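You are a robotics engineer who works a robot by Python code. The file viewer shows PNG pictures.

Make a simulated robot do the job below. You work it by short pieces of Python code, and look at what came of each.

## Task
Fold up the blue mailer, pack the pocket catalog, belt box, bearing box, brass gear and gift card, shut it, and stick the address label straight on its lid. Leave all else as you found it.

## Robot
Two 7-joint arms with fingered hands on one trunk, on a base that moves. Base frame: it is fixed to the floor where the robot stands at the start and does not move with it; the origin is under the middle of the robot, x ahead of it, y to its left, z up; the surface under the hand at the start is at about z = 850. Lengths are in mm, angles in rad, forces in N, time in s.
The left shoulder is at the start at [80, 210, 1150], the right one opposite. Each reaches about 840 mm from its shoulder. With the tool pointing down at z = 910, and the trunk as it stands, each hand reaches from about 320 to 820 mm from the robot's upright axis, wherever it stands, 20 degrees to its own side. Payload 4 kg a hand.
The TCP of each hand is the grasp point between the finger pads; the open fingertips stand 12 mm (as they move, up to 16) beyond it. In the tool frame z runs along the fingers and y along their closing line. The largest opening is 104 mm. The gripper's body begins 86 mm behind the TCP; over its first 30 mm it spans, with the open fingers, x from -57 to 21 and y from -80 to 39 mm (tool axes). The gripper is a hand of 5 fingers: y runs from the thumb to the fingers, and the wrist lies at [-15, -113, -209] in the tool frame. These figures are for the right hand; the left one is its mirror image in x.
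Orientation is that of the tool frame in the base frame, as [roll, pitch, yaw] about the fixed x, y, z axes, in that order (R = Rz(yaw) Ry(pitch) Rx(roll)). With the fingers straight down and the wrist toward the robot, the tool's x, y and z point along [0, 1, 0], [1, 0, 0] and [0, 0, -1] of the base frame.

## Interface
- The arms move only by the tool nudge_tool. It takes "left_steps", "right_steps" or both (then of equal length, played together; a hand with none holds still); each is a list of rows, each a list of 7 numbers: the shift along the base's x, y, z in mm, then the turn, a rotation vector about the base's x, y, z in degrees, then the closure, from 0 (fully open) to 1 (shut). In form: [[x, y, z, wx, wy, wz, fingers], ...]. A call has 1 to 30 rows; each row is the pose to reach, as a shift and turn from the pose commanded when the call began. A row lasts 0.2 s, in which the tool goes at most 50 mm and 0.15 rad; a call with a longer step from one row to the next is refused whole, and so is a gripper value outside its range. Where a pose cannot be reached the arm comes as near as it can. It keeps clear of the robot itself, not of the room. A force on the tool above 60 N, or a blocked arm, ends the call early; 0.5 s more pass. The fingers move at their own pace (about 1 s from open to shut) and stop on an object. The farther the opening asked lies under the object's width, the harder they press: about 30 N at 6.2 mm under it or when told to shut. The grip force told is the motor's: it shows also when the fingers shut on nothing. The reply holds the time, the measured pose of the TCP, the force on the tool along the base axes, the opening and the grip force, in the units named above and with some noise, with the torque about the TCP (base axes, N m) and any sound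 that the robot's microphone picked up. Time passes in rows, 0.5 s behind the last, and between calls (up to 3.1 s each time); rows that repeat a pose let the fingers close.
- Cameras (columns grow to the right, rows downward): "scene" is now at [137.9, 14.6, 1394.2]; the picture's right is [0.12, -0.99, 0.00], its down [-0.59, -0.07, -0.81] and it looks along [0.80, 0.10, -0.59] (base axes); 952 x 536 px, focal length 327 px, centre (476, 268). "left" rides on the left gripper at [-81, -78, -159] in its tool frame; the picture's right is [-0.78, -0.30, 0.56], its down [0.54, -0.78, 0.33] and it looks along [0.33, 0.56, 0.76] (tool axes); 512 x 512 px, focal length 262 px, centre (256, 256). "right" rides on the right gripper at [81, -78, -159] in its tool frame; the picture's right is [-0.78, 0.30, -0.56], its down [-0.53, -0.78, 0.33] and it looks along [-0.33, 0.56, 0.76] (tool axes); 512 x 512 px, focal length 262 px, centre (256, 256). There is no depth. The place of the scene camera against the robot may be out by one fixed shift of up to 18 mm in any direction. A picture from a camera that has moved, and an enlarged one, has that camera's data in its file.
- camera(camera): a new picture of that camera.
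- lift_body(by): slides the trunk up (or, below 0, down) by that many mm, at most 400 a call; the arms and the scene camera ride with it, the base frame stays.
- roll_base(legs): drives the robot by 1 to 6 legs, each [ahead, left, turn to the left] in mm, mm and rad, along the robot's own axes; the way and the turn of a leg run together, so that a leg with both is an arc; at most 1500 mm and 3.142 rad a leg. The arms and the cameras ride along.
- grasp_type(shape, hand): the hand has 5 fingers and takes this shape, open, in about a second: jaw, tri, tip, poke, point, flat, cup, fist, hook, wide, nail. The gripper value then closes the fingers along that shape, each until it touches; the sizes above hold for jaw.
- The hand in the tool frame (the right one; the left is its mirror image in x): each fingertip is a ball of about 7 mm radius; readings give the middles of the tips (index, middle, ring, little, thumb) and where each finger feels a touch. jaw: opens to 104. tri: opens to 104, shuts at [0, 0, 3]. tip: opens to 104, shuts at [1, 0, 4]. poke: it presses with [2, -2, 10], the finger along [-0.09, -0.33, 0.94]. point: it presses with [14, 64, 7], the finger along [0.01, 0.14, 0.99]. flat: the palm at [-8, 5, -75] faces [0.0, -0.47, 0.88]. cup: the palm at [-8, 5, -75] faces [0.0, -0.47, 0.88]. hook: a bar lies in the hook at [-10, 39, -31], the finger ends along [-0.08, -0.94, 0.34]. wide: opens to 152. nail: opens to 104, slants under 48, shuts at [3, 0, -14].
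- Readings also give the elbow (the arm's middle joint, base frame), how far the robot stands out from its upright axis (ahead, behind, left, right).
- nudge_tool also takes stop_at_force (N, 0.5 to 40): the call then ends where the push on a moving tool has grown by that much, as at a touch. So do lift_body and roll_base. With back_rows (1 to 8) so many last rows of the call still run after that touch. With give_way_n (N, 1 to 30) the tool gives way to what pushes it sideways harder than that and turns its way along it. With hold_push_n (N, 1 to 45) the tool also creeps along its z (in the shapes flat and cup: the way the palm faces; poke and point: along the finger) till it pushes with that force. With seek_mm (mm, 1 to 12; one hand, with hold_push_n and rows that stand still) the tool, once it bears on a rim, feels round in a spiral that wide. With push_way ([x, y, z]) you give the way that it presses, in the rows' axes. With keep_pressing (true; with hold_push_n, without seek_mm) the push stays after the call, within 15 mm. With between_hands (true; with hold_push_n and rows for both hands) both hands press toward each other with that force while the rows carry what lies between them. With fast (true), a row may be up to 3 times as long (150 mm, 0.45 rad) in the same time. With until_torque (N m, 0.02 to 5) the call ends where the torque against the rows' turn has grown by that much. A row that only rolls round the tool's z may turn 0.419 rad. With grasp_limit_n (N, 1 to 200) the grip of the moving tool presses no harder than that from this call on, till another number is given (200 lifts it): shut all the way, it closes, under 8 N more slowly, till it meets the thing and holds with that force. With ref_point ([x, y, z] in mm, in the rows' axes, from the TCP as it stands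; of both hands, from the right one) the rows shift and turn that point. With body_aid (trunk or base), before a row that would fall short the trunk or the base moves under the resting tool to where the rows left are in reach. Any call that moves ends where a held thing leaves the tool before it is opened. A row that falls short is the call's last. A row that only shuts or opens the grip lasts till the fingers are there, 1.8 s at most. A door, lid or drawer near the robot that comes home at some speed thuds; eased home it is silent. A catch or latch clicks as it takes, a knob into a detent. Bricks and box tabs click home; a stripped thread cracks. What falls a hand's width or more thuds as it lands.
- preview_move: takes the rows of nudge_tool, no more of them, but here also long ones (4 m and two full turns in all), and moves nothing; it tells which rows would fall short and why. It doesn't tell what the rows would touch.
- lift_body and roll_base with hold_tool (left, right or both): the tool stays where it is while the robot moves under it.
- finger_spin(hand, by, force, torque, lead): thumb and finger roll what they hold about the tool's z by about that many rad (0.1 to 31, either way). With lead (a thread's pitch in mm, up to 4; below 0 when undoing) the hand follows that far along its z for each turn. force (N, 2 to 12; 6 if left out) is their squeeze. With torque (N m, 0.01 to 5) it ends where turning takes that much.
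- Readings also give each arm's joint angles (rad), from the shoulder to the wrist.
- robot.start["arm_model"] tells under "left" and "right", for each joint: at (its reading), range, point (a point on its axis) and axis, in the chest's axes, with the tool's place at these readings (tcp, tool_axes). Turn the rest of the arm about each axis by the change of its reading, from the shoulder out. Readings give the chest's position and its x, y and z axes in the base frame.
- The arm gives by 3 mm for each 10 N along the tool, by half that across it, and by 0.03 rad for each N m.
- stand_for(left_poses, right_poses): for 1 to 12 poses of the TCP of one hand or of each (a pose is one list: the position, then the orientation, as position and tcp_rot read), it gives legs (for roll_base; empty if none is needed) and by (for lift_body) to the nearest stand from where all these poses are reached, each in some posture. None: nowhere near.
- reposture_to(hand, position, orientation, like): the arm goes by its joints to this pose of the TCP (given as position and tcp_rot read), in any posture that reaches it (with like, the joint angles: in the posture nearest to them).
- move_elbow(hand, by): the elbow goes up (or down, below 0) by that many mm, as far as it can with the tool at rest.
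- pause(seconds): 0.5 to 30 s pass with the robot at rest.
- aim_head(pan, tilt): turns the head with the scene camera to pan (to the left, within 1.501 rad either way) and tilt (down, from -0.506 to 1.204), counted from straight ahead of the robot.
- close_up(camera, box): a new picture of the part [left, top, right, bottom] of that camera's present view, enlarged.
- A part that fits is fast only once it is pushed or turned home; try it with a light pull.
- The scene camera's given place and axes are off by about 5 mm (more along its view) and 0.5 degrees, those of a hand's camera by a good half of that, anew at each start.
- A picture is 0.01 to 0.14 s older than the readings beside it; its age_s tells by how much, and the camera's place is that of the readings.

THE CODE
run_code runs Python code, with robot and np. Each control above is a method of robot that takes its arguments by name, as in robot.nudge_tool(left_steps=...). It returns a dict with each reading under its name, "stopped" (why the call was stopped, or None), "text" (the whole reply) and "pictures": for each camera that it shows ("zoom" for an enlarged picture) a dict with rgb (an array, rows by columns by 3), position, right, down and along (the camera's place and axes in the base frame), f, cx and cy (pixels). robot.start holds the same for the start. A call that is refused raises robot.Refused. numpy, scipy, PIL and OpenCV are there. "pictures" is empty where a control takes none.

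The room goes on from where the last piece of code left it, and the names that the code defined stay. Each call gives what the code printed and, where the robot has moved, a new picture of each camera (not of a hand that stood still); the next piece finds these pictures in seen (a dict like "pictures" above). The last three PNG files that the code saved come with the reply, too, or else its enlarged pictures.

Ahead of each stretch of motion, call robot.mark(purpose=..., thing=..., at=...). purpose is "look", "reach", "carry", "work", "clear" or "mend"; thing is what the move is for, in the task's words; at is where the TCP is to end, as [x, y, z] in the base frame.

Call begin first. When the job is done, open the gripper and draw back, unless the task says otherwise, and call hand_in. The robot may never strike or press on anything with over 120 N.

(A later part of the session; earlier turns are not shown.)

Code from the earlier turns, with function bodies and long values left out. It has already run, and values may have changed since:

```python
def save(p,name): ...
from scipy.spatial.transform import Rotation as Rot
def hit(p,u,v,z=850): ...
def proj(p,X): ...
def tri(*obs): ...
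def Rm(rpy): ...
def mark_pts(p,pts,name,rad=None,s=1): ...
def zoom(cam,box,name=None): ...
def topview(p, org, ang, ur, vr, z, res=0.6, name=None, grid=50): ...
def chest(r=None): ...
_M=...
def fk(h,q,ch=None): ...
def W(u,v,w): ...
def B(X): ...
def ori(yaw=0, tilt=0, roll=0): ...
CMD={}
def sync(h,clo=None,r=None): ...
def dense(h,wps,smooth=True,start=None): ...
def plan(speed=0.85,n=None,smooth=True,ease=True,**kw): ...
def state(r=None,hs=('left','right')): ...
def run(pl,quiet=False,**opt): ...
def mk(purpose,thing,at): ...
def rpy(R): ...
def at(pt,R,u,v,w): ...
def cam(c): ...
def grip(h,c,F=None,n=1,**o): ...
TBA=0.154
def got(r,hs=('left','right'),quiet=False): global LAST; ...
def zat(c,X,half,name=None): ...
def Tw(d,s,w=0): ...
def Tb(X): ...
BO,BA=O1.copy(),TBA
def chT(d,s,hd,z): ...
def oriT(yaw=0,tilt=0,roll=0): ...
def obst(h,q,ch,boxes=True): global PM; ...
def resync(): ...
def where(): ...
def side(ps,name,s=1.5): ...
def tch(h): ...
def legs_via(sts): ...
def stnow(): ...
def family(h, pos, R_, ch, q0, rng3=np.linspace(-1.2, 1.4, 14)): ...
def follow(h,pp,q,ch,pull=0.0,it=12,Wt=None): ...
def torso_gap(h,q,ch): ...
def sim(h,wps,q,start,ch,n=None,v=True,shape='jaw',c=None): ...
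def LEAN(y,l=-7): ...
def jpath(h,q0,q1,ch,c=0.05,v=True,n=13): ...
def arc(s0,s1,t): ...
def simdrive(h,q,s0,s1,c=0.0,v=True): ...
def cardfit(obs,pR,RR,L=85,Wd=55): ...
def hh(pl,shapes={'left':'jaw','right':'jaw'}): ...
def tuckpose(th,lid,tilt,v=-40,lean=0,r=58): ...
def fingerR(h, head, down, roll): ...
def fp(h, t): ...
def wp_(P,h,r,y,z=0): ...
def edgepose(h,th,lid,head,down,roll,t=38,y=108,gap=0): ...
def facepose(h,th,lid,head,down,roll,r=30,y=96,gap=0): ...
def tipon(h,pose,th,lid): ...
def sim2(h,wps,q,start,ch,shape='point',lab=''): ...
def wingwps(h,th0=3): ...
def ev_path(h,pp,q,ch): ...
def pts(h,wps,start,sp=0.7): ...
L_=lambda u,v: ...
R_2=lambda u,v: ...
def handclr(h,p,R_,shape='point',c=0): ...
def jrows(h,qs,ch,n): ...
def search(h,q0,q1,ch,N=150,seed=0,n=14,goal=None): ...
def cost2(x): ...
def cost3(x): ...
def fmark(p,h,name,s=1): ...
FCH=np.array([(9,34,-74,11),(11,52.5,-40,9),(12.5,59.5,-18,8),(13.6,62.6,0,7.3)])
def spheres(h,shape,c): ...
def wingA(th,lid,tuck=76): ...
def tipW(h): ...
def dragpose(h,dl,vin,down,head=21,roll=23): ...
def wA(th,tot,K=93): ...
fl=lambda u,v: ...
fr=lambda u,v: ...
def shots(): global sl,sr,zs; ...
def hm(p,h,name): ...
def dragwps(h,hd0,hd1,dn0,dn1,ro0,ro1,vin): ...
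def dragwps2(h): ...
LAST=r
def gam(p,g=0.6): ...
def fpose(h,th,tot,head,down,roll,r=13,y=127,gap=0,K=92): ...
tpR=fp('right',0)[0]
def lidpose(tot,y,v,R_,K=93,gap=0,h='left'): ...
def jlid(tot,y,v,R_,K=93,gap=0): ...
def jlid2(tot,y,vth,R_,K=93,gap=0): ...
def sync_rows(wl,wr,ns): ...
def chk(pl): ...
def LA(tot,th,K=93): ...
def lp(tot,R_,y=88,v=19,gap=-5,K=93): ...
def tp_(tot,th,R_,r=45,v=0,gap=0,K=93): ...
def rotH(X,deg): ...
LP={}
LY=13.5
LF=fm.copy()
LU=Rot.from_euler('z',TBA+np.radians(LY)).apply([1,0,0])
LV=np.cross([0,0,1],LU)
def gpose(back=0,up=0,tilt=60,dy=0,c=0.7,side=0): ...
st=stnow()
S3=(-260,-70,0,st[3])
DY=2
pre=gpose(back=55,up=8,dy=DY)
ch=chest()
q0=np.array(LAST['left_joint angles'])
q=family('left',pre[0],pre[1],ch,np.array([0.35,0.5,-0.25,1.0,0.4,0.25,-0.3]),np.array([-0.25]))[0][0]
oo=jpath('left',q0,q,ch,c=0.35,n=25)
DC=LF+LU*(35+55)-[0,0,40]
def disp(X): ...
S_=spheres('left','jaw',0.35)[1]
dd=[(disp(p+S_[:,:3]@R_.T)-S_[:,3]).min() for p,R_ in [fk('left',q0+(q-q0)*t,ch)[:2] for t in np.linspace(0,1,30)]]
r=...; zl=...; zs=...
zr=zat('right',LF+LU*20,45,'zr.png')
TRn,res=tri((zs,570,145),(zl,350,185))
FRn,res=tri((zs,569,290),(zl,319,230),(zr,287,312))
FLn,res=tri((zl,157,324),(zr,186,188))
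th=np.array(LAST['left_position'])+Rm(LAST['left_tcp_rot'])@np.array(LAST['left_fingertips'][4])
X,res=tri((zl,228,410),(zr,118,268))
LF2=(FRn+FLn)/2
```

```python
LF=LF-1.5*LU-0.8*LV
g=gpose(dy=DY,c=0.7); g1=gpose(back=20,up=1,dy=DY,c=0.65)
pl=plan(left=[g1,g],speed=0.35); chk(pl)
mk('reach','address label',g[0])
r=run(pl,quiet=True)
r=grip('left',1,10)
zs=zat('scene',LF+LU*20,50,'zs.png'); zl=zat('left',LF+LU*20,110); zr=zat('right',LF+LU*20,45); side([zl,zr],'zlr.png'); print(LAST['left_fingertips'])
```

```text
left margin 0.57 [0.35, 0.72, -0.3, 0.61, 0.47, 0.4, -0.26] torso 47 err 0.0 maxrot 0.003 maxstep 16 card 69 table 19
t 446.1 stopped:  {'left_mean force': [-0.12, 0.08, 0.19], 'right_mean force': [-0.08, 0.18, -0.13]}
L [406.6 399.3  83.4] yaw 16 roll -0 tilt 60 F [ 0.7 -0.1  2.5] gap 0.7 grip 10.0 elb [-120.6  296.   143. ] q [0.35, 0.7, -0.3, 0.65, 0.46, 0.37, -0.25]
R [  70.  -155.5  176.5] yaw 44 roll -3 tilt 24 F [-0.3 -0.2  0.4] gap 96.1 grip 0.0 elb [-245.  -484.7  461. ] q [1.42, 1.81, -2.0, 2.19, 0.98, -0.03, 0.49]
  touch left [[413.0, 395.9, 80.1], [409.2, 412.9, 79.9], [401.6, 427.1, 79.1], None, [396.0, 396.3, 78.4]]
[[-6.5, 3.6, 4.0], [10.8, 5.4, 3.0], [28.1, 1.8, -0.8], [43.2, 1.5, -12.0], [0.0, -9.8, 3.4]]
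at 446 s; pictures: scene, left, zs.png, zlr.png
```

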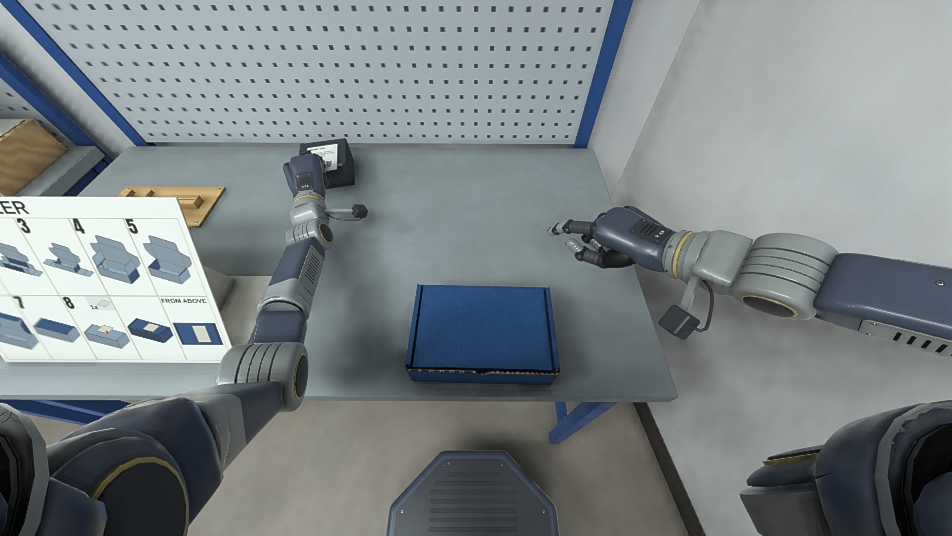

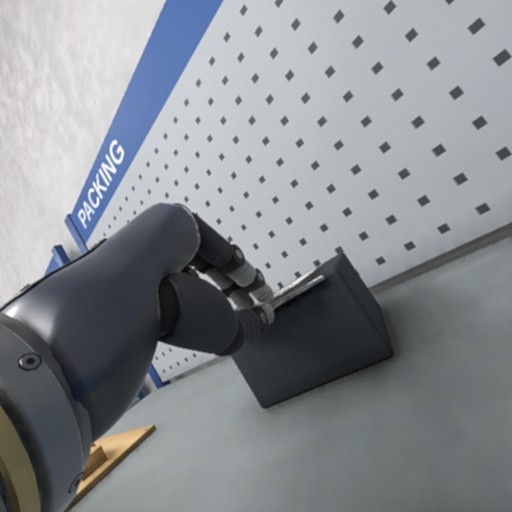

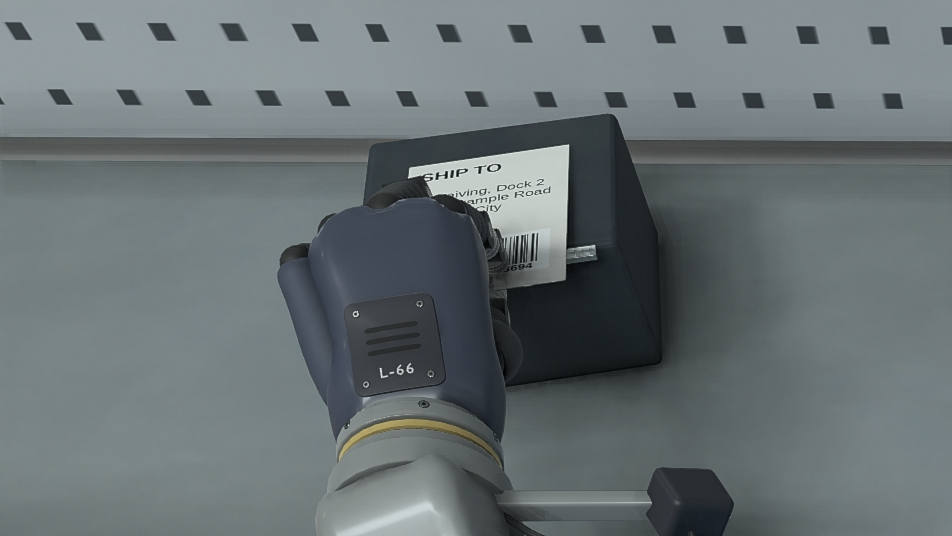

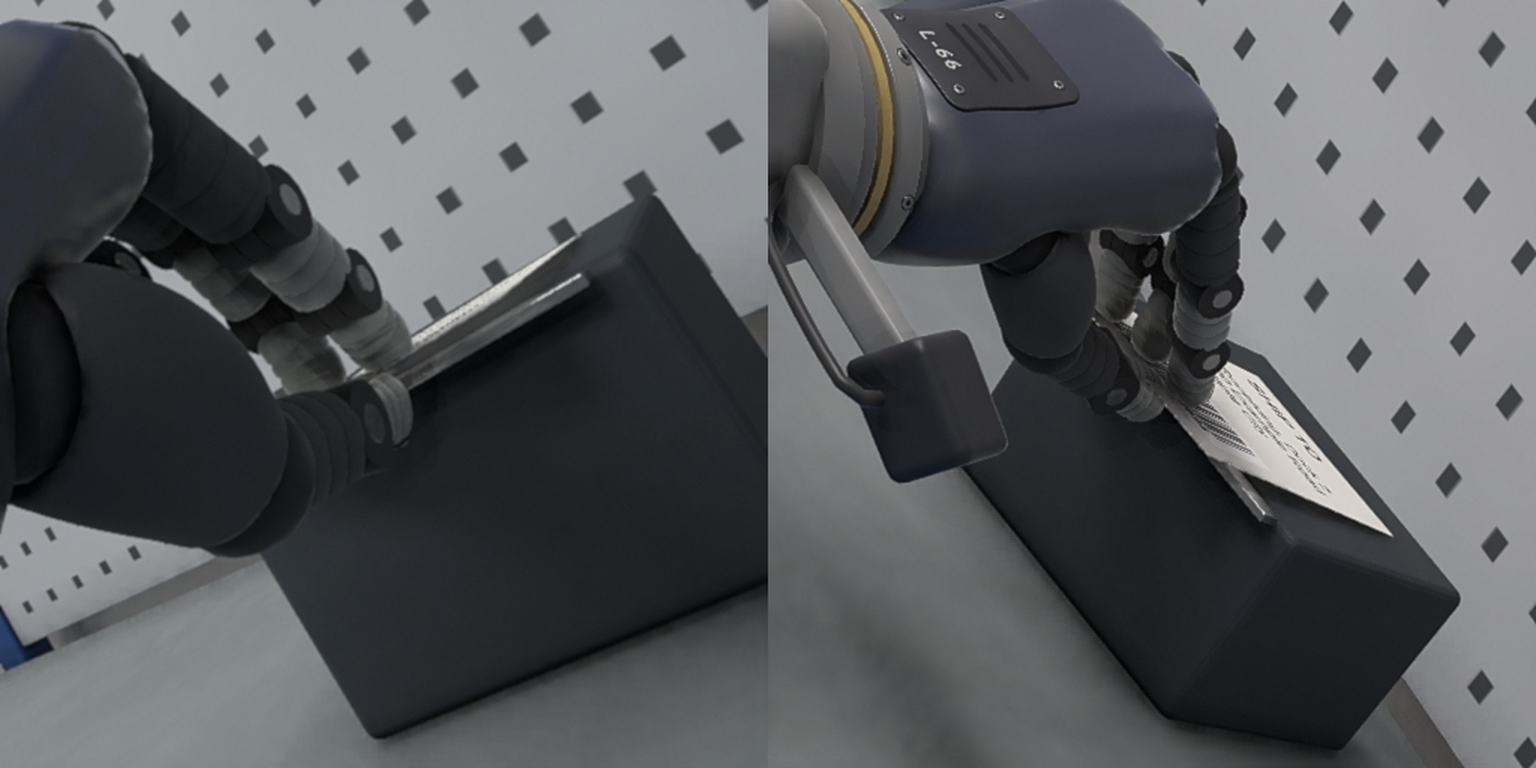

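```python
w1=[gpose(back=10,up=12,dy=DY,c=1),gpose(back=24,up=34,dy=DY,c=1)]
mk('carry','address label',W(-40,-18,110))
r=run(plan(left=w1,n=7),stop_at_force=9)
zs=zat('scene',LF+LU*20,50,'zs.png'); zl=zat('left',LF+LU*10+[0,0,20],110); zr=zat('right',LF+LU*10+[0,0,10],45); side([zl,zr],'zlr.png'); print(LAST['left_fingertips'])
```

```text
t 448.3 stopped:  {}
L [383.4 394.1 111.5] yaw 16 roll -0 tilt 60 F [0.8 0.4 0.5] gap 0.2 grip 10.2 elb [-145.9  278.3  122.7] q [0.34, 0.59, -0.19, 0.92, 0.48, 0.2, -0.37]
R [  70.2 -155.5  176.4] yaw 44 roll -3 tilt 24 F [-0.4  0.9 -0.9] gap 96.1 grip 0.0 elb [-245.  -484.7  461. ] q [1.42, 1.81, -2.0, 2.19, 0.98, -0.03, 0.49]
  touch left [[388.9, 388.1, 107.4], [382.3, 405.1, 106.8], [374.7, 419.5, 106.7], None, [382.6, 393.9, 107.6]]
[[-5.5, 2.4, 4.0], [11.7, 2.8, 2.1], [26.9, 0.8, -0.7], [43.2, 1.5, -12.0], [0.2, -7.9, 2.0]]
at 448 s; pictures: scene, left, zs.png, zlr.png
```

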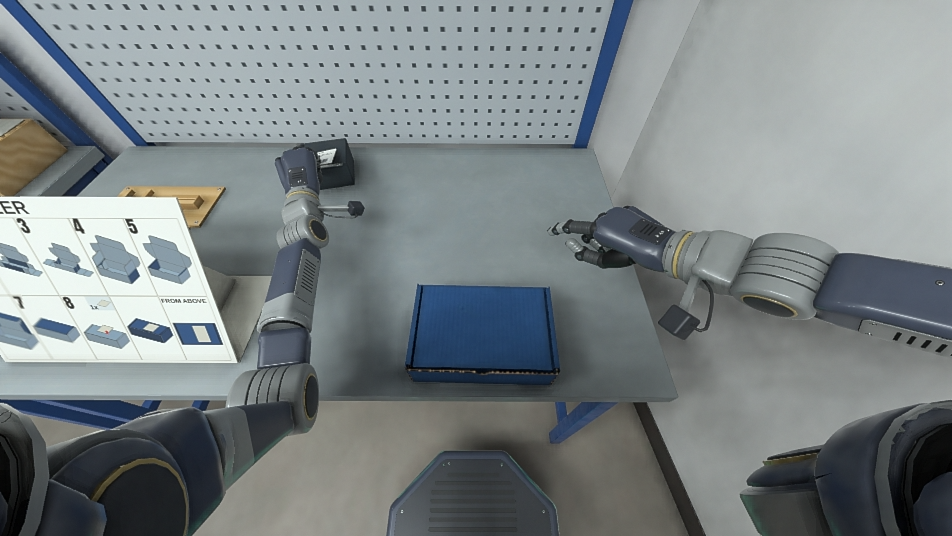

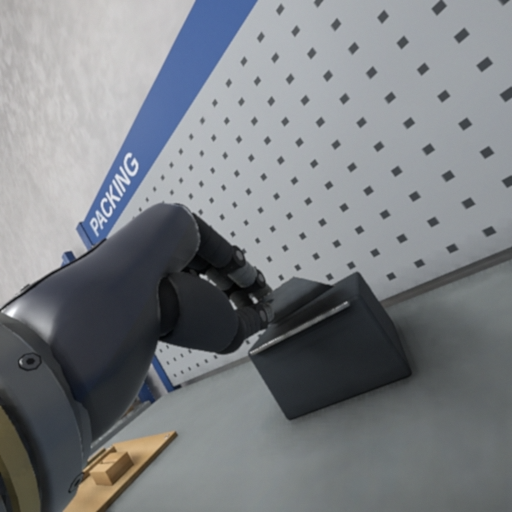

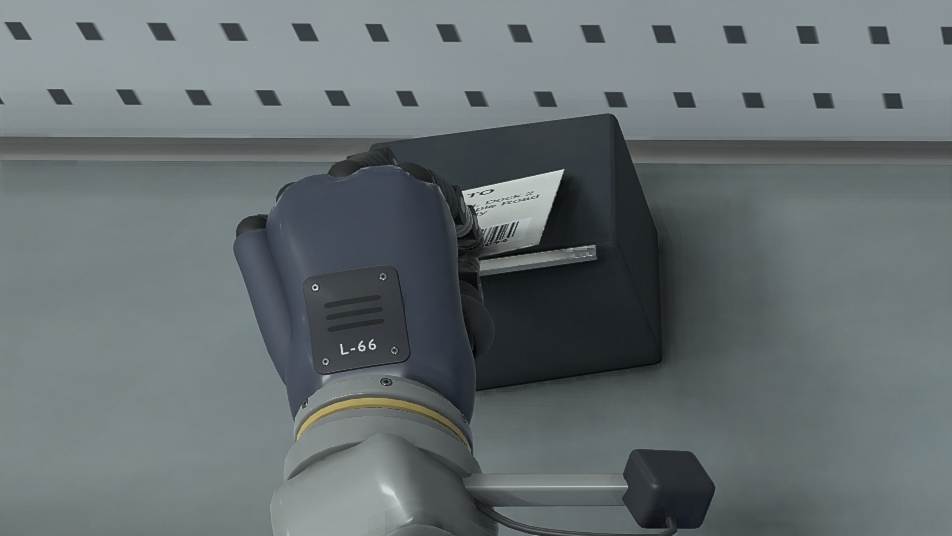

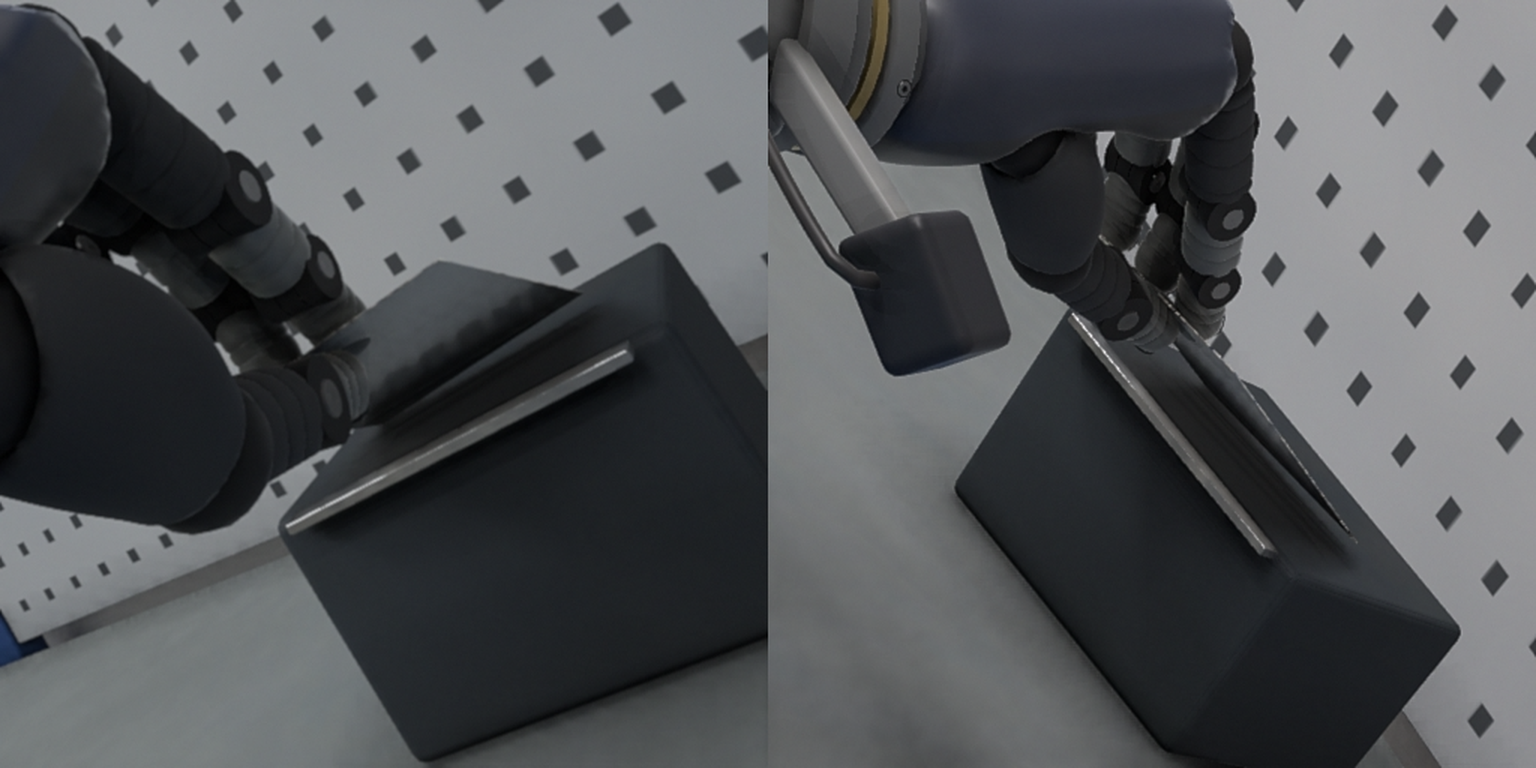

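```python
import inspect
state()
```

```text
L [383.4 394.1 111.5] yaw 16 roll -0 tilt 60 F [0.8 0.4 0.5] gap 0.2 grip 10.2 elb [-145.9  278.3  122.7] q [0.34, 0.59, -0.19, 0.92, 0.48, 0.2, -0.37]
R [  70.2 -155.5  176.4] yaw 44 roll -3 tilt 24 F [-0.4  0.9 -0.9] gap 96.1 grip 0.0 elb [-245.  -484.7  461. ] q [1.42, 1.81, -2.0, 2.19, 0.98, -0.03, 0.49]
at 448 s; pictures: none, as the robot has not moved
```

```python
print(stnow(),BO,BA,TBA,LF,LU,LV,LY)
ps=cam('scene'); save(ps,'sc.png') if False else None
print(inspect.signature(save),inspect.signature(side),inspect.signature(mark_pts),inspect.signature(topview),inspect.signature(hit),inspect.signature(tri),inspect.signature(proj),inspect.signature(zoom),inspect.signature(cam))
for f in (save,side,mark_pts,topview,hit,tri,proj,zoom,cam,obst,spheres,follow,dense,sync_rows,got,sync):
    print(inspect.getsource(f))
sl=cam('left'); sr=cam('right'); side([sl,sr],'zlr.png')
zs=zat('scene',CMD['left'][0],70,'zs.png')
```

```text
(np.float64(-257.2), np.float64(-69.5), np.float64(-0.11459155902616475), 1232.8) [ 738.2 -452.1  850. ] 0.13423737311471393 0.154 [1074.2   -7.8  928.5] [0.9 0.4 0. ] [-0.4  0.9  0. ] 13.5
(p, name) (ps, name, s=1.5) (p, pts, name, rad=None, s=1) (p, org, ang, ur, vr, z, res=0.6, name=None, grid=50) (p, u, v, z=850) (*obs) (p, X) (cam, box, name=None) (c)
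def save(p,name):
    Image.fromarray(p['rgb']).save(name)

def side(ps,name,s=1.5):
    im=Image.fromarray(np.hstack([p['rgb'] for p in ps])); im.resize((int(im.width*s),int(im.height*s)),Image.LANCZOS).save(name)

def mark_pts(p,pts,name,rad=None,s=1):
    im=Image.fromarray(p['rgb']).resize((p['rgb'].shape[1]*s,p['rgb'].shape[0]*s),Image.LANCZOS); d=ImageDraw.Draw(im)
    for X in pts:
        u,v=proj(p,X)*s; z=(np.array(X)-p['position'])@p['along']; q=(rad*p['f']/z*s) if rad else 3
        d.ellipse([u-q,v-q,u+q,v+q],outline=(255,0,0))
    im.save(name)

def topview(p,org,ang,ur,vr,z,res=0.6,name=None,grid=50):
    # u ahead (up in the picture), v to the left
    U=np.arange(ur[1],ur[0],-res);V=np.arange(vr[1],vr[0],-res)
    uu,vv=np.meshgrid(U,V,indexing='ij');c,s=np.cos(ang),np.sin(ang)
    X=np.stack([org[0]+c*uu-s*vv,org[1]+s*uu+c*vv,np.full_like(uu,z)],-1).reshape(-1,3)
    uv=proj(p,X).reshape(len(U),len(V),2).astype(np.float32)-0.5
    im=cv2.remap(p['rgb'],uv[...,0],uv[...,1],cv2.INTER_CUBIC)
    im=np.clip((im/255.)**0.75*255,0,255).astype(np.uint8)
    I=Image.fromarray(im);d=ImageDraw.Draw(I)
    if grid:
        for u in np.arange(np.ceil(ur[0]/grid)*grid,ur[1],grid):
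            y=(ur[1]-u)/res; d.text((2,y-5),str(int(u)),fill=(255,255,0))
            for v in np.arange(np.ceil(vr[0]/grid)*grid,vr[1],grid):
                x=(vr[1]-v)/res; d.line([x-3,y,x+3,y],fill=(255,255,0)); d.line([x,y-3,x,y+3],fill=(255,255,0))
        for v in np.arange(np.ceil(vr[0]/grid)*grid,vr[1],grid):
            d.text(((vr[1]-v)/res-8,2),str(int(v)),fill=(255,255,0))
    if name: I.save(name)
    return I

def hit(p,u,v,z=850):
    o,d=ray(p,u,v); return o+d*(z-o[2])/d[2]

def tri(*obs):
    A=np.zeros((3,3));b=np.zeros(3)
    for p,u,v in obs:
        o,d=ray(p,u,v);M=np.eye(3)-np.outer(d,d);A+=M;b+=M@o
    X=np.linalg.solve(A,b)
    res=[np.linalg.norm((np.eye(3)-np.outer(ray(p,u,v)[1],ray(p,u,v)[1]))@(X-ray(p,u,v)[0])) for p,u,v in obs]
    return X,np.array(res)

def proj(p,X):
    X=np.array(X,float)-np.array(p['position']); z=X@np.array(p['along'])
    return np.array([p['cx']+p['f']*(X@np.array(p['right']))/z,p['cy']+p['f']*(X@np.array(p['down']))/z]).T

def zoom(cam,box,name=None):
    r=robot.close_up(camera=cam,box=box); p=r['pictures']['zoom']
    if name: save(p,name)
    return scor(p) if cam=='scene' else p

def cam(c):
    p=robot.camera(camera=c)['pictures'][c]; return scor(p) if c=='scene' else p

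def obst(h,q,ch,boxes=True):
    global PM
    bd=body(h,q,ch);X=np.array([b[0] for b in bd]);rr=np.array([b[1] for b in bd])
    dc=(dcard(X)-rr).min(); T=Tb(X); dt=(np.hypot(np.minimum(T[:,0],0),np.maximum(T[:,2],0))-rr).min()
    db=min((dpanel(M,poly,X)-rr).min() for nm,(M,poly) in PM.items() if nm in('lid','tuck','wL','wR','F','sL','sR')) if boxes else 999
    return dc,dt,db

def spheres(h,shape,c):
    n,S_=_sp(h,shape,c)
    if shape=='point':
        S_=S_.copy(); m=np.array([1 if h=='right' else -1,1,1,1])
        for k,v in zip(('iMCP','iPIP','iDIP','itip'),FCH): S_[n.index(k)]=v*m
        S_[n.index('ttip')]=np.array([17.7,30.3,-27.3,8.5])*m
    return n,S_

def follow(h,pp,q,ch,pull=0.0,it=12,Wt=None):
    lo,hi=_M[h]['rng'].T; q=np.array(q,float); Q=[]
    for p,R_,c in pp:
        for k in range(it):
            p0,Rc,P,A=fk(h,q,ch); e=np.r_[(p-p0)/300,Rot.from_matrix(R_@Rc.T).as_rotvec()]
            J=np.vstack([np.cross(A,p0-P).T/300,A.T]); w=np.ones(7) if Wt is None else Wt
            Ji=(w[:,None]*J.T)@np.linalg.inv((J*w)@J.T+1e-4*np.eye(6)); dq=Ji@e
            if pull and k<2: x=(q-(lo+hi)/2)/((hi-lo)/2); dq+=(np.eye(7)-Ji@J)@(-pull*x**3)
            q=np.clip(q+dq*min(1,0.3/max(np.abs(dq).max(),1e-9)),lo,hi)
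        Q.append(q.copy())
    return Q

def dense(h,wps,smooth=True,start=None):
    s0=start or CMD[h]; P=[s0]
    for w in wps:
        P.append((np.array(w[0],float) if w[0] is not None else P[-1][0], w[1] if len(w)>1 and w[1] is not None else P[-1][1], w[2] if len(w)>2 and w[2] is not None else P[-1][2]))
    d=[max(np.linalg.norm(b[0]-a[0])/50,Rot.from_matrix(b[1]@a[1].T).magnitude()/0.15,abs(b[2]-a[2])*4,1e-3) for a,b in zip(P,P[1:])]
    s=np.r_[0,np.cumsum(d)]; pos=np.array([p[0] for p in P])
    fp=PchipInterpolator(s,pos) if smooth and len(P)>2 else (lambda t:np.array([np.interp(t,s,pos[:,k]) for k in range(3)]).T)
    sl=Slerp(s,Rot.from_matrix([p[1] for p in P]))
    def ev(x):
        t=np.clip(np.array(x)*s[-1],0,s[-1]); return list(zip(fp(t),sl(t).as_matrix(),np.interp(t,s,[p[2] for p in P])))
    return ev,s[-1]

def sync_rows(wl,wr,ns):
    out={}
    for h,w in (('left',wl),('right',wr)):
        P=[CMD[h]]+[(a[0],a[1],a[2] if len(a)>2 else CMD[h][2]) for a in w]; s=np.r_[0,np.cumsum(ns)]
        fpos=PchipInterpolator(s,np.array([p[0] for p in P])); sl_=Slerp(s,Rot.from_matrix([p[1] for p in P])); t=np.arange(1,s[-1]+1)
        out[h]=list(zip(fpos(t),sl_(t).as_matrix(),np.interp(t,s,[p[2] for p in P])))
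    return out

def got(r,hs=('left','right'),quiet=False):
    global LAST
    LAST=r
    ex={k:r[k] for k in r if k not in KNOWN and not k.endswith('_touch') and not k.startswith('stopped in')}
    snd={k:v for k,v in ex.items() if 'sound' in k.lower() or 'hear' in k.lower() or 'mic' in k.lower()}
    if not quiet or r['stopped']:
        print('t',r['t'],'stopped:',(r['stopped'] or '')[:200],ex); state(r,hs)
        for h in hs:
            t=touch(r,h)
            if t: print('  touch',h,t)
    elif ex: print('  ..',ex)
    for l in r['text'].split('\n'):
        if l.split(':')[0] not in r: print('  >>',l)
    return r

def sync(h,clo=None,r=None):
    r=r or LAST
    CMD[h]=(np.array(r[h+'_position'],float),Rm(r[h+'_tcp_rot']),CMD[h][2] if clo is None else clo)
at 448 s; pictures: zlr.png, zs.png
```

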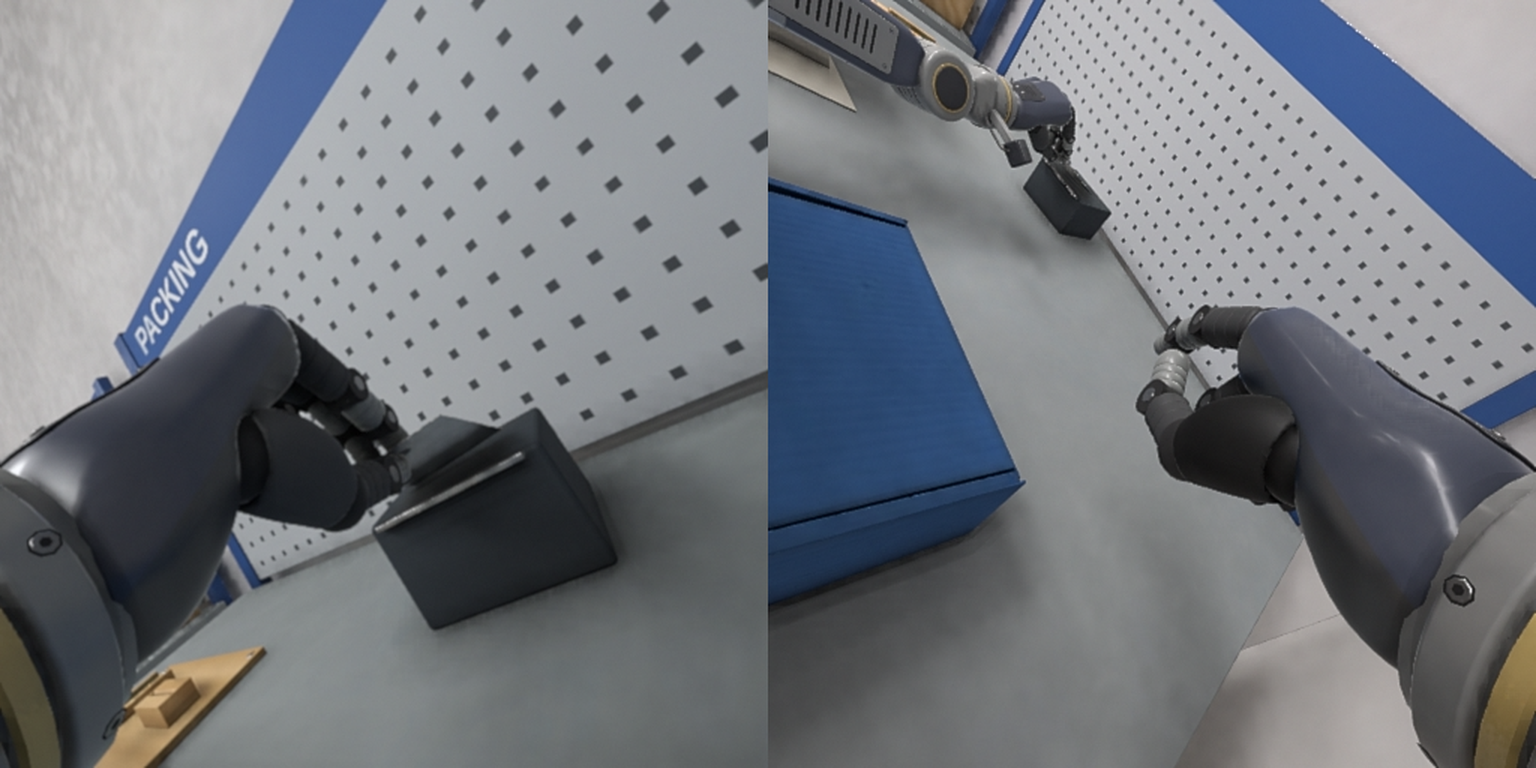

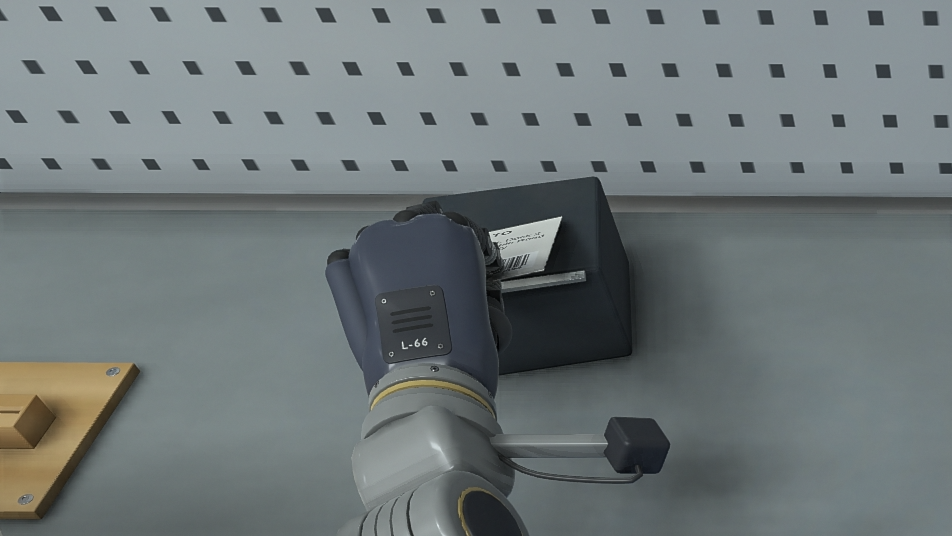

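```python
ps=cam('scene'); save(ps,'sc.png')
zs=zat('scene',W(0,0,82),70,'zs.png')
import os,glob
print(sorted([(round(os.path.getmtime(f)),f) for f in glob.glob('*.png')])[-200:])
```

```text
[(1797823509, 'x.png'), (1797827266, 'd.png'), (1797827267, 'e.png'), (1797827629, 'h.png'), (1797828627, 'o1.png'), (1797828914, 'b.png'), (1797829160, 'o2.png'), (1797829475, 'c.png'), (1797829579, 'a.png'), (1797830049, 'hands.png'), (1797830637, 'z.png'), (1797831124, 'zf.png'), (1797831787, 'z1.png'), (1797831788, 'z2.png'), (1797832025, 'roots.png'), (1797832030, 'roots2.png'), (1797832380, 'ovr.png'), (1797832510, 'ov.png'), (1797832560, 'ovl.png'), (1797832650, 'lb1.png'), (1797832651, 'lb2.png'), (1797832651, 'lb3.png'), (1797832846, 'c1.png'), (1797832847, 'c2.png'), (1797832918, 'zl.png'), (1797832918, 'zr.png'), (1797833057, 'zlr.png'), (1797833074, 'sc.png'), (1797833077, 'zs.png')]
at 448 s; pictures: sc.png, zs.png
```

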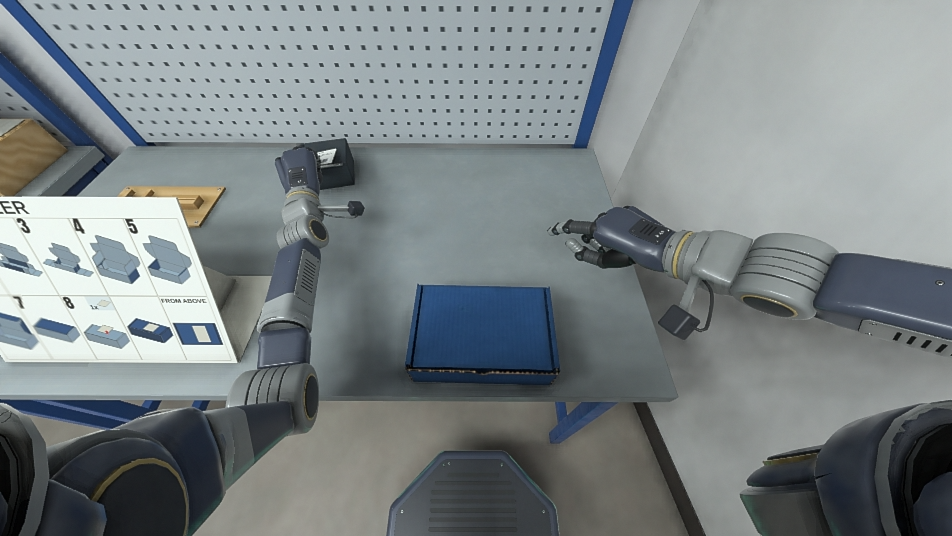

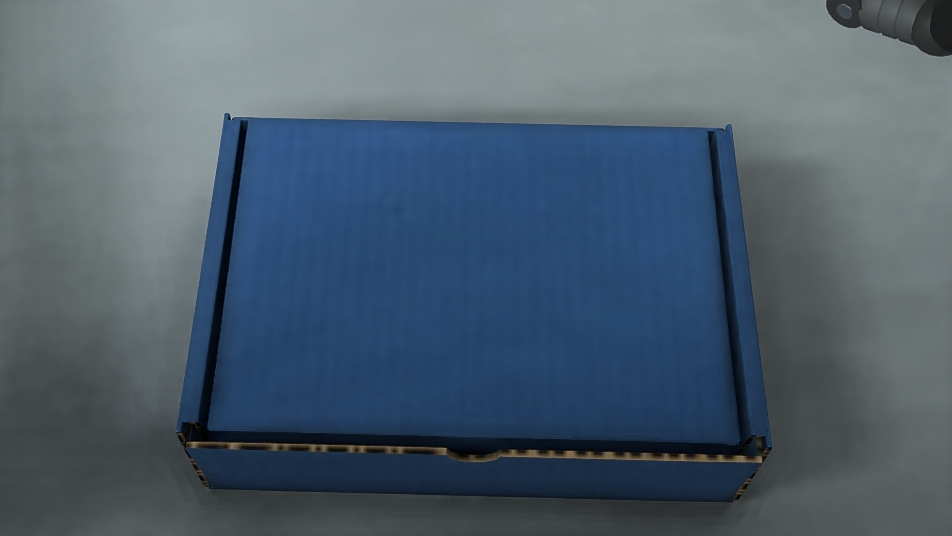

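```python
z1=zoom('scene',[110,285,250,364],'c1.png')
```

```text
at 448 s; pictures: c1.png
```

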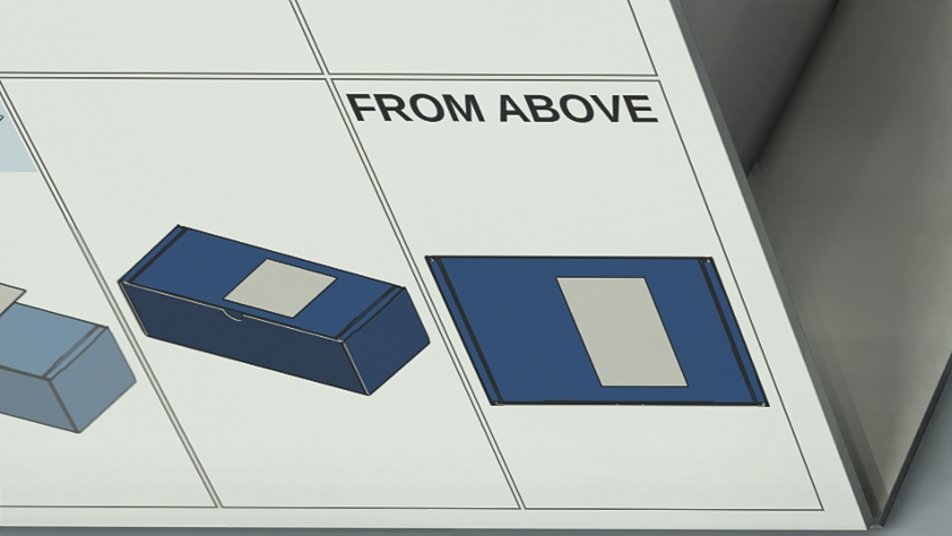

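```python
print({k:LAST[k] for k in LAST if 'stand' in k.lower() or 'out' in k.lower()})
qL=np.array(LAST['left_joint angles']); qR=np.array(LAST['right_joint angles'])
print(_M['left']['rng'].round(2).tolist()); print(_M['right']['rng'].round(2).tolist())
s0=stnow(); ch0=chT(*s0)
def placeL(up=0,back=0,tilt=60,c=1.0,dy=0): return W(-46-back,-18,82+19+up),ori(2+dy,tilt),c
for st in [(-480,-100,0,1233),(-540,-100,0,1233),(-540,-170,0,1233),(-500,-170,0,1233),(-480,-170,0,1300),(-540,-130,0,1300)]:
    print(st)
    wp=[gpose(back=45,up=90,dy=2,c=1),(Tw(400,170,190),oriT(6,60),1)]
    q1,e1=sim2('left',wp,qL,CMD['left'],ch0,lab='lift')
    p,R_,o=simdrive('left',q1,s0,st,1.0)
    ch=chT(*st)
    q2,e2=sim2('left',[placeL(55)],q1,(p,R_,1.0),ch,lab='over')
    q3,e3=sim2('left',[placeL(0)],q2,e2,ch,lab='down')
    q4,e4=sim2('left',[placeL(0,50)],q3,e3,ch,lab='out')
```

```text
{"left joints allow a turn about the tool's z of": [5.411, -5.411], 'stands out': [769.0, 270.0, 419.0, 573.0]}
[[-1.87, 1.87], [-1.15, 2.16], [-2.57, 2.57], [0.03, 2.57], [-2.86, 2.86], [-2.01, 2.01], [-3.0, 3.0]]
[[-1.87, 1.87], [-1.15, 2.16], [-2.57, 2.57], [0.03, 2.57], [-2.86, 2.86], [-2.01, 2.01], [-3.0, 3.0]]
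(-480, -100, 0, 1233)
    lift l card 54 table 59 box 62 margin 0.95 torso 1 err 0.0 dqmax 0.15 sum 3.6 [-0.31, 0.27, 0.45, 1.62, 0.21, -0.18, -0.32] elb [-115.  111.   90.]
left drive: card 121 table 73 box 62 hand-card 150 hand-box 111 end [176.7 140.8 190.2]
    over l card 188 table 138 box 83 margin 0.00 torso -62 err 0.0 dqmax 0.28 sum 5.9 [-1.86, 0.85, 1.86, 1.68, -0.7, 0.26, -0.11] elb [-482. -106.  190.]
    down l card 424 table 101 box 38 margin 0.01 torso -62 err 0.0 dqmax 0.05 sum 0.5 [-1.84, 0.81, 1.95, 1.53, -0.66, 0.42, -0.11] elb [-474. -100.  181.]
    out l card 411 table 103 box 43 margin 0.00 torso -62 err 25.9 dqmax 0.16 sum 1.5 [-1.87, 1.05, 2.23, 1.64, -1.05, 0.64, 0.13] elb [-490. -141.  243.]
(-540, -100, 0, 1233)
    lift l card 54 table 59 box 62 margin 0.95 torso 1 err 0.0 dqmax 0.15 sum 3.6 [-0.31, 0.27, 0.45, 1.62, 0.21, -0.18, -0.32] elb [-115.  111.   90.]
left drive: card 121 table 73 box 62 hand-card 146 hand-box 112 end [116.7 140.8 190.2]
    over l card 213 table 155 box 84 margin 0.27 torso -62 err 0.0 dqmax 0.24 sum 4.9 [-1.6, 0.78, 1.63, 1.52, -0.58, 0.2, -0.2] elb [-483. -102.  171.]
    down l card 424 table 101 box 38 margin 0.27 torso -62 err 0.0 dqmax 0.05 sum 0.5 [-1.58, 0.73, 1.69, 1.37, -0.55, 0.36, -0.19] elb [-478.  -93.  162.]
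    out l card 427 table 104 box 44 margin 0.05 torso -62 err 0.0 dqmax 0.08 sum 0.7 [-1.82, 0.75, 1.88, 1.51, -0.52, 0.38, -0.21] elb [-527.  -89.  168.]
(-540, -170, 0, 1233)
    lift l card 54 table 59 box 62 margin 0.95 torso 1 err 0.0 dqmax 0.15 sum 3.6 [-0.31, 0.27, 0.45, 1.62, 0.21, -0.18, -0.32] elb [-115.  111.   90.]
left drive: card 121 table 73 box 62 hand-card 171 hand-box 98 end [116.7  70.8 190.2]
    over l card 273 table 155 box 84 margin 0.27 torso -62 err 0.0 dqmax 0.24 sum 4.1 [-1.6, 0.52, 1.57, 1.65, -0.49, 0.05, -0.03] elb [-480. -110.  123.]
    down l card 424 table 101 box 38 margin 0.25 torso -62 err 0.0 dqmax 0.06 sum 0.5 [-1.61, 0.51, 1.67, 1.5, -0.48, 0.23, -0.03] elb [-483. -108.  122.]
    out l card 415 table 104 box 44 margin 0.00 torso -62 err 29.1 dqmax 0.10 sum 1.0 [-1.87, 0.57, 1.97, 1.64, -0.55, 0.27, 0.03] elb [-523. -116.  134.]
(-500, -170, 0, 1233)
    lift l card 54 table 59 box 62 margin 0.95 torso 1 err 0.0 dqmax 0.15 sum 3.6 [-0.31, 0.27, 0.45, 1.62, 0.21, -0.18, -0.32] elb [-115.  111.   90.]
left drive: card 121 table 73 box 62 hand-card 174 hand-box 98 end [156.7  70.8 190.2]
    over l card 260 table 145 box 84 margin 0.01 torso -62 err 0.0 dqmax 0.32 sum 5.1 [-1.86, 0.56, 1.81, 1.77, -0.63, 0.08, 0.09] elb [-481. -112.  131.]
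    down l card 424 table 101 box 38 margin 0.01 torso -62 err 0.0 dqmax 0.06 sum 0.5 [-1.85, 0.57, 1.92, 1.61, -0.61, 0.27, 0.07] elb [-481. -116.  134.]
    out l card 402 table 103 box 42 margin 0.00 torso -62 err 36.5 dqmax 0.24 sum 2.0 [-1.87, 0.87, 2.23, 1.73, -1.2, 0.54, 0.46] elb [-501. -183.  199.]
(-480, -170, 0, 1300)
    lift l card 54 table 59 box 62 margin 0.95 torso 1 err 0.0 dqmax 0.15 sum 3.6 [-0.31, 0.27, 0.45, 1.62, 0.21, -0.18, -0.32] elb [-115.  111.   90.]
left drive: card 121 table 73 box 62 hand-card 175 hand-box 124 end [176.7  70.8 257.2]
    over l card 265 table 155 box 82 margin 0.00 torso -62 err 34.7 dqmax 0.39 sum 6.0 [-1.87, 0.64, 2.06, 1.63, -0.77, 0.36, 0.19] elb [-468. -135.  215.]
    down l card 424 table 101 box 38 margin 0.00 torso -62 err 8.6 dqmax 0.06 sum 0.7 [-1.82, 0.64, 2.11, 1.43, -0.79, 0.56, 0.17] elb [-459. -139.  216.]
    out l card 426 table 104 box 44 margin 0.00 torso -62 err 6.8 dqmax 0.11 sum 1.2 [-1.87, 0.83, 2.37, 1.54, -1.06, 0.74, 0.33] elb [-478. -178.  258.]
(-540, -130, 0, 1300)
    lift l card 54 table 59 box 62 margin 0.95 torso 1 err 0.0 dqmax 0.15 sum 3.6 [-0.31, 0.27, 0.45, 1.62, 0.21, -0.18, -0.32] elb [-115.  111.   90.]
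left drive: card 121 table 73 box 62 hand-card 159 hand-box 124 end [116.7 110.8 257.2]
    over l card 255 table 155 box 84 margin 0.27 torso -62 err 0.0 dqmax 0.24 sum 4.6 [-1.59, 0.59, 1.64, 1.39, -0.35, 0.32, -0.25] elb [-480.  -88.  201.]
    down l card 424 table 101 box 38 margin 0.28 torso -62 err 0.0 dqmax 0.06 sum 0.5 [-1.53, 0.54, 1.64, 1.2, -0.33, 0.48, -0.23] elb [-470.  -78.  194.]
    out l card 427 table 104 box 44 margin 0.03 torso -62 err 0.0 dqmax 0.10 sum 0.8 [-1.84, 0.55, 1.9, 1.34, -0.29, 0.5, -0.26] elb [-518.  -72.  198.]
at 448 s; pictures: none, as the robot has not moved
```

```python
def fam_rand(h,pos,R_,ch,n=60,seed=0):
    rng=np.random.default_rng(seed); lo,hi=_M[h]['rng'].T; out=[]
    for i in range(n):
        q=lo+(hi-lo)*(0.15+0.7*rng.random(7)); q[3]=0.8+rng.random()*1.2
        q=follow(h,[(pos,R_,0)],q,ch,it=50)[-1]; p,Rc,P,A=fk(h,q,ch)
        if np.linalg.norm(p-pos)<0.5 and Rot.from_matrix(Rc@R_.T).magnitude()<0.01:
            out.append((q,np.minimum(q-lo,hi-q).min(),torso_gap(h,q,ch),obst(h,q,ch),Tb(P[3])))
    return out
for st in [(-480,-130,0,1233),(-540,-170,0,1233),(-600,-170,0,1233),(-520,-200,-15,1233)]:
    print(st); ch=chT(*st); p,R_,c=placeL(0)
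    o=[x for x in fam_rand('left',p,R_,ch,90) if x[1]>0.15 and x[2]>0 and min(x[3])>15]
    for x in sorted(o,key=lambda x:np.abs(x[0]-qL).sum())[:7]: print('   ',x[0].round(2).tolist(),'m %.2f torso %.0f'%x[1:3],np.round(x[3]),'elb',x[4].round())
```

```text
(-480, -130, 0, 1233)
    [0.6, 0.6, -1.9, 1.59, 1.97, 1.3, -1.37] m 0.67 torso 73 [322. 101.  38.] elb [-263.  192.  140.]
    [0.93, 0.12, -1.73, 1.59, -1.61, -0.83, 1.68] m 0.83 torso 10 [424. 101.  38.] elb [-389.  122.   86.]
(-540, -170, 0, 1233)
    [-0.13, 0.09, -0.36, 1.5, 1.38, 0.51, -1.38] m 1.07 torso 7 [424. 101.  38.] elb [-447.   45.   83.]
    [-0.33, 0.09, -0.14, 1.5, 1.35, 0.49, -1.37] m 1.07 torso 2 [424. 101.  38.] elb [-450.   40.   83.]
    [-0.01, 0.1, -0.48, 1.5, 1.4, 0.52, -1.38] m 1.07 torso 10 [424. 101.  38.] elb [-446.   48.   83.]
    [0.07, 0.1, -0.57, 1.5, 1.41, 0.53, -1.39] m 1.07 torso 12 [424. 101.  38.] elb [-444.   51.   83.]
    [0.13, 0.1, -0.65, 1.5, 1.42, 0.54, -1.39] m 1.07 torso 14 [424. 101.  38.] elb [-443.   53.   84.]
    [-0.37, 0.09, -0.1, 1.5, 1.35, 0.49, -1.37] m 1.07 torso 1 [424. 101.  38.] elb [-450.   39.   83.]
    [-0.38, 0.09, -0.08, 1.5, 1.35, 0.49, -1.37] m 1.07 torso 1 [424. 101.  38.] elb [-451.   38.   83.]
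(-600, -170, 0, 1233)
    [-0.25, 0.27, -0.18, 1.3, 1.32, 0.45, -1.3] m 1.26 torso 15 [424. 101.  38.] elb [-456.   27.   89.]
    [-0.2, 0.27, -0.25, 1.3, 1.35, 0.47, -1.31] m 1.26 torso 20 [424. 101.  38.] elb [-454.   32.   90.]
    [-0.1, 0.28, -0.38, 1.3, 1.4, 0.49, -1.32] m 1.26 torso 24 [424. 101.  38.] elb [-450.   40.   90.]
    [-0.37, 0.27, -0.02, 1.3, 1.26, 0.42, -1.28] m 1.26 torso 5 [424. 101.  38.] elb [-460.   18.   89.]
    [-0.07, 0.29, -0.42, 1.3, 1.41, 0.5, -1.32] m 1.26 torso 25 [424. 101.  38.] elb [-449.   42.   91.]
    [-0.01, 0.29, -0.5, 1.3, 1.44, 0.52, -1.33] m 1.26 torso 28 [424. 101.  38.] elb [-446.   48.   92.]
    [0.02, 0.3, -0.54, 1.3, 1.45, 0.53, -1.33] m 1.26 torso 29 [424. 101.  38.] elb [-445.   50.   92.]
(-520, -200, -15, 1233)
    [0.05, -0.22, -0.12, 1.76, 1.14, 0.37, -1.18] m 0.81 torso 9 [424. 101.  38.] elb [-467.    0.   95.]
    [-0.0, -0.22, -0.08, 1.76, 1.16, 0.38, -1.19] m 0.81 torso 12 [424. 101.  38.] elb [-466.    4.   95.]
    [-0.06, -0.22, -0.03, 1.76, 1.18, 0.39, -1.2] m 0.81 torso 14 [424. 101.  38.] elb [-465.    7.   95.]
    [-0.09, -0.22, -0.0, 1.76, 1.19, 0.4, -1.21] m 0.81 torso 16 [424. 101.  38.] elb [-464.   10.   95.]
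    [-0.37, -0.22, 0.22, 1.76, 1.29, 0.46, -1.26] m 0.81 torso 28 [424. 101.  38.] elb [-457.   27.   95.]
    [-0.61, -0.24, 0.4, 1.76, 1.36, 0.51, -1.29] m 0.81 torso 40 [424. 101.  38.] elb [-449.   44.   96.]
    [-0.63, -0.24, 0.42, 1.76, 1.37, 0.52, -1.29] m 0.81 torso 41 [424. 101.  38.] elb [-448.   45.   97.]
at 448 s; pictures: none, as the robot has not moved
```

```python
print(tpR, FCH)
def pinR(u,v,w,head,down,roll): 
    R_=fingerR('right',head,down,roll); return at(tpR,R_,u,v,w),R_,CMD['right'][2]
def gap2(pl_,pr_,shl='jaw',shr='point'):
    S_={}
    for h,(p,R_,c),sh in (('left',pl_,shl),('right',pr_,shr)):
        s=spheres(h,sh,c)[1]; S_[h]=(p+s[:,:3]@R_.T,s[:,3])
    return (np.linalg.norm(S_['left'][0][:,None]-S_['right'][0][None],axis=2)-S_['left'][1][:,None]-S_['right'][1][None]).min()
def lowR(pr_):
    p,R_,c=pr_; n,s=spheres('right','point',c); X=B(p+s[:,:3]@R_.T); z=X[:,2]-s[:,3]; o=np.argsort(z)[:4]; return [(n[i],round(z[i])) for i in o]
for st in [(-560,-170,0,1233),(-600,-170,0,1233)]:
    p,R_,o=simdrive('right',qR,s0,st,0.0); ch=chT(*st)
    for hd,dn,rl in [(40,65,0),(55,65,0),(45,55,0),(45,75,0),(30,60,0)]:
        P1=pinR(50,-18,82+7+60,hd,dn,rl); P2=pinR(50,-18,82+7,hd,dn,rl)
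        print(st,hd,dn,rl,'gap',round(gap2(placeL(0),P2)),lowR(P2))
        q1,e1=sim2('right',[P1,P2],qR,(p,R_,0),ch,lab='pin')
```

```text
[13.6 62.6  0. ] [[  9.   34.  -74.   11. ]
 [ 11.   52.5 -40.    9. ]
 [ 12.5  59.5 -18.    8. ]
 [ 13.6  62.6   0.    7.3]]
right drive: card 597 table 220 box 154 hand-card 545 hand-box 92 end [-131.  -347.4  178.8]
(-560, -170, 0, 1233) 40 65 0 gap 26 [('itip', 82), ('tIP', 95), ('mPIP', 97), ('iDIP', 98)]
    pin r card 492 table 128 box 49 margin 0.41 torso 93 err 0.0 dqmax 0.17 sum 4.6 [0.23, 1.47, -1.9, 1.02, 1.34, -0.43, 0.33] elb [-191. -469.  361.]
(-560, -170, 0, 1233) 55 65 0 gap 44 [('itip', 82), ('tIP', 95), ('mPIP', 97), ('iDIP', 98)]
    pin r card 502 table 128 box 48 margin 0.00 torso 74 err 15.2 dqmax 0.36 sum 8.5 [0.05, 1.67, -2.53, 0.8, 0.2, 0.39, 1.87] elb [-182. -409.  429.]
(-560, -170, 0, 1233) 45 55 0 gap 34 [('itip', 82), ('tIP', 85), ('mPIP', 89), ('mDIP', 91)]
    pin r card 505 table 112 box 31 margin 0.41 torso 97 err 0.0 dqmax 0.16 sum 4.6 [0.29, 1.43, -1.99, 1.03, 1.4, -0.14, 0.21] elb [-197. -485.  350.]
(-560, -170, 0, 1233) 45 75 0 gap 34 [('itip', 82), ('iDIP', 99), ('tIP', 105), ('mPIP', 105)]
    pin r card 485 table 143 box 63 margin 0.36 torso 86 err 0.0 dqmax 0.18 sum 5.9 [0.12, 1.54, -1.91, 0.81, 1.8, -0.64, -0.13] elb [-182. -437.  380.]
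(-560, -170, 0, 1233) 30 60 0 gap 12 [('itip', 82), ('tIP', 90), ('mPIP', 93), ('rPIP', 96)]
    pin r card 478 table 120 box 41 margin 0.41 torso 92 err 0.0 dqmax 0.18 sum 4.5 [0.27, 1.29, -1.69, 1.14, 0.66, -0.61, 0.83] elb [-204. -476.  304.]
right drive: card 597 table 220 box 154 hand-card 545 hand-box 92 end [-171.  -347.4  178.8]
(-600, -170, 0, 1233) 40 65 0 gap 26 [('itip', 82), ('tIP', 95), ('mPIP', 97), ('iDIP', 98)]
    pin r card 492 table 128 box 49 margin 0.41 torso 86 err 0.0 dqmax 0.17 sum 5.5 [0.13, 1.44, -1.86, 0.76, 1.65, -0.44, -0.03] elb [-224. -439.  351.]
(-600, -170, 0, 1233) 55 65 0 gap 44 [('itip', 82), ('tIP', 95), ('mPIP', 97), ('iDIP', 98)]
    pin r card 502 table 128 box 48 margin 0.00 torso 72 err 12.5 dqmax 0.34 sum 9.0 [-0.03, 1.54, -2.53, 0.45, 0.14, 0.58, 1.94] elb [-217. -383.  392.]
(-600, -170, 0, 1233) 45 55 0 gap 34 [('itip', 82), ('tIP', 85), ('mPIP', 89), ('mDIP', 91)]
    pin r card 505 table 112 box 31 margin 0.41 torso 90 err 0.0 dqmax 0.28 sum 6.4 [0.22, 1.31, -1.75, 0.78, 1.86, -0.28, -0.46] elb [-237. -463.  311.]
(-600, -170, 0, 1233) 45 75 0 gap 34 [('itip', 82), ('iDIP', 99), ('tIP', 105), ('mPIP', 105)]
    pin r card 485 table 143 box 63 margin 0.29 torso 75 err 0.0 dqmax 0.26 sum 7.1 [-0.01, 1.48, -1.86, 0.48, 1.98, -0.72, -0.41] elb [-218. -396.  363.]
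(-600, -170, 0, 1233) 30 60 0 gap 12 [('itip', 82), ('tIP', 90), ('mPIP', 93), ('rPIP', 96)]
    pin r card 478 table 120 box 41 margin 0.41 torso 87 err 0.0 dqmax 0.16 sum 4.6 [0.17, 1.35, -1.75, 0.92, 0.88, -0.49, 0.69] elb [-231. -450.  322.]
at 448 s; pictures: none, as the robot has not moved
```

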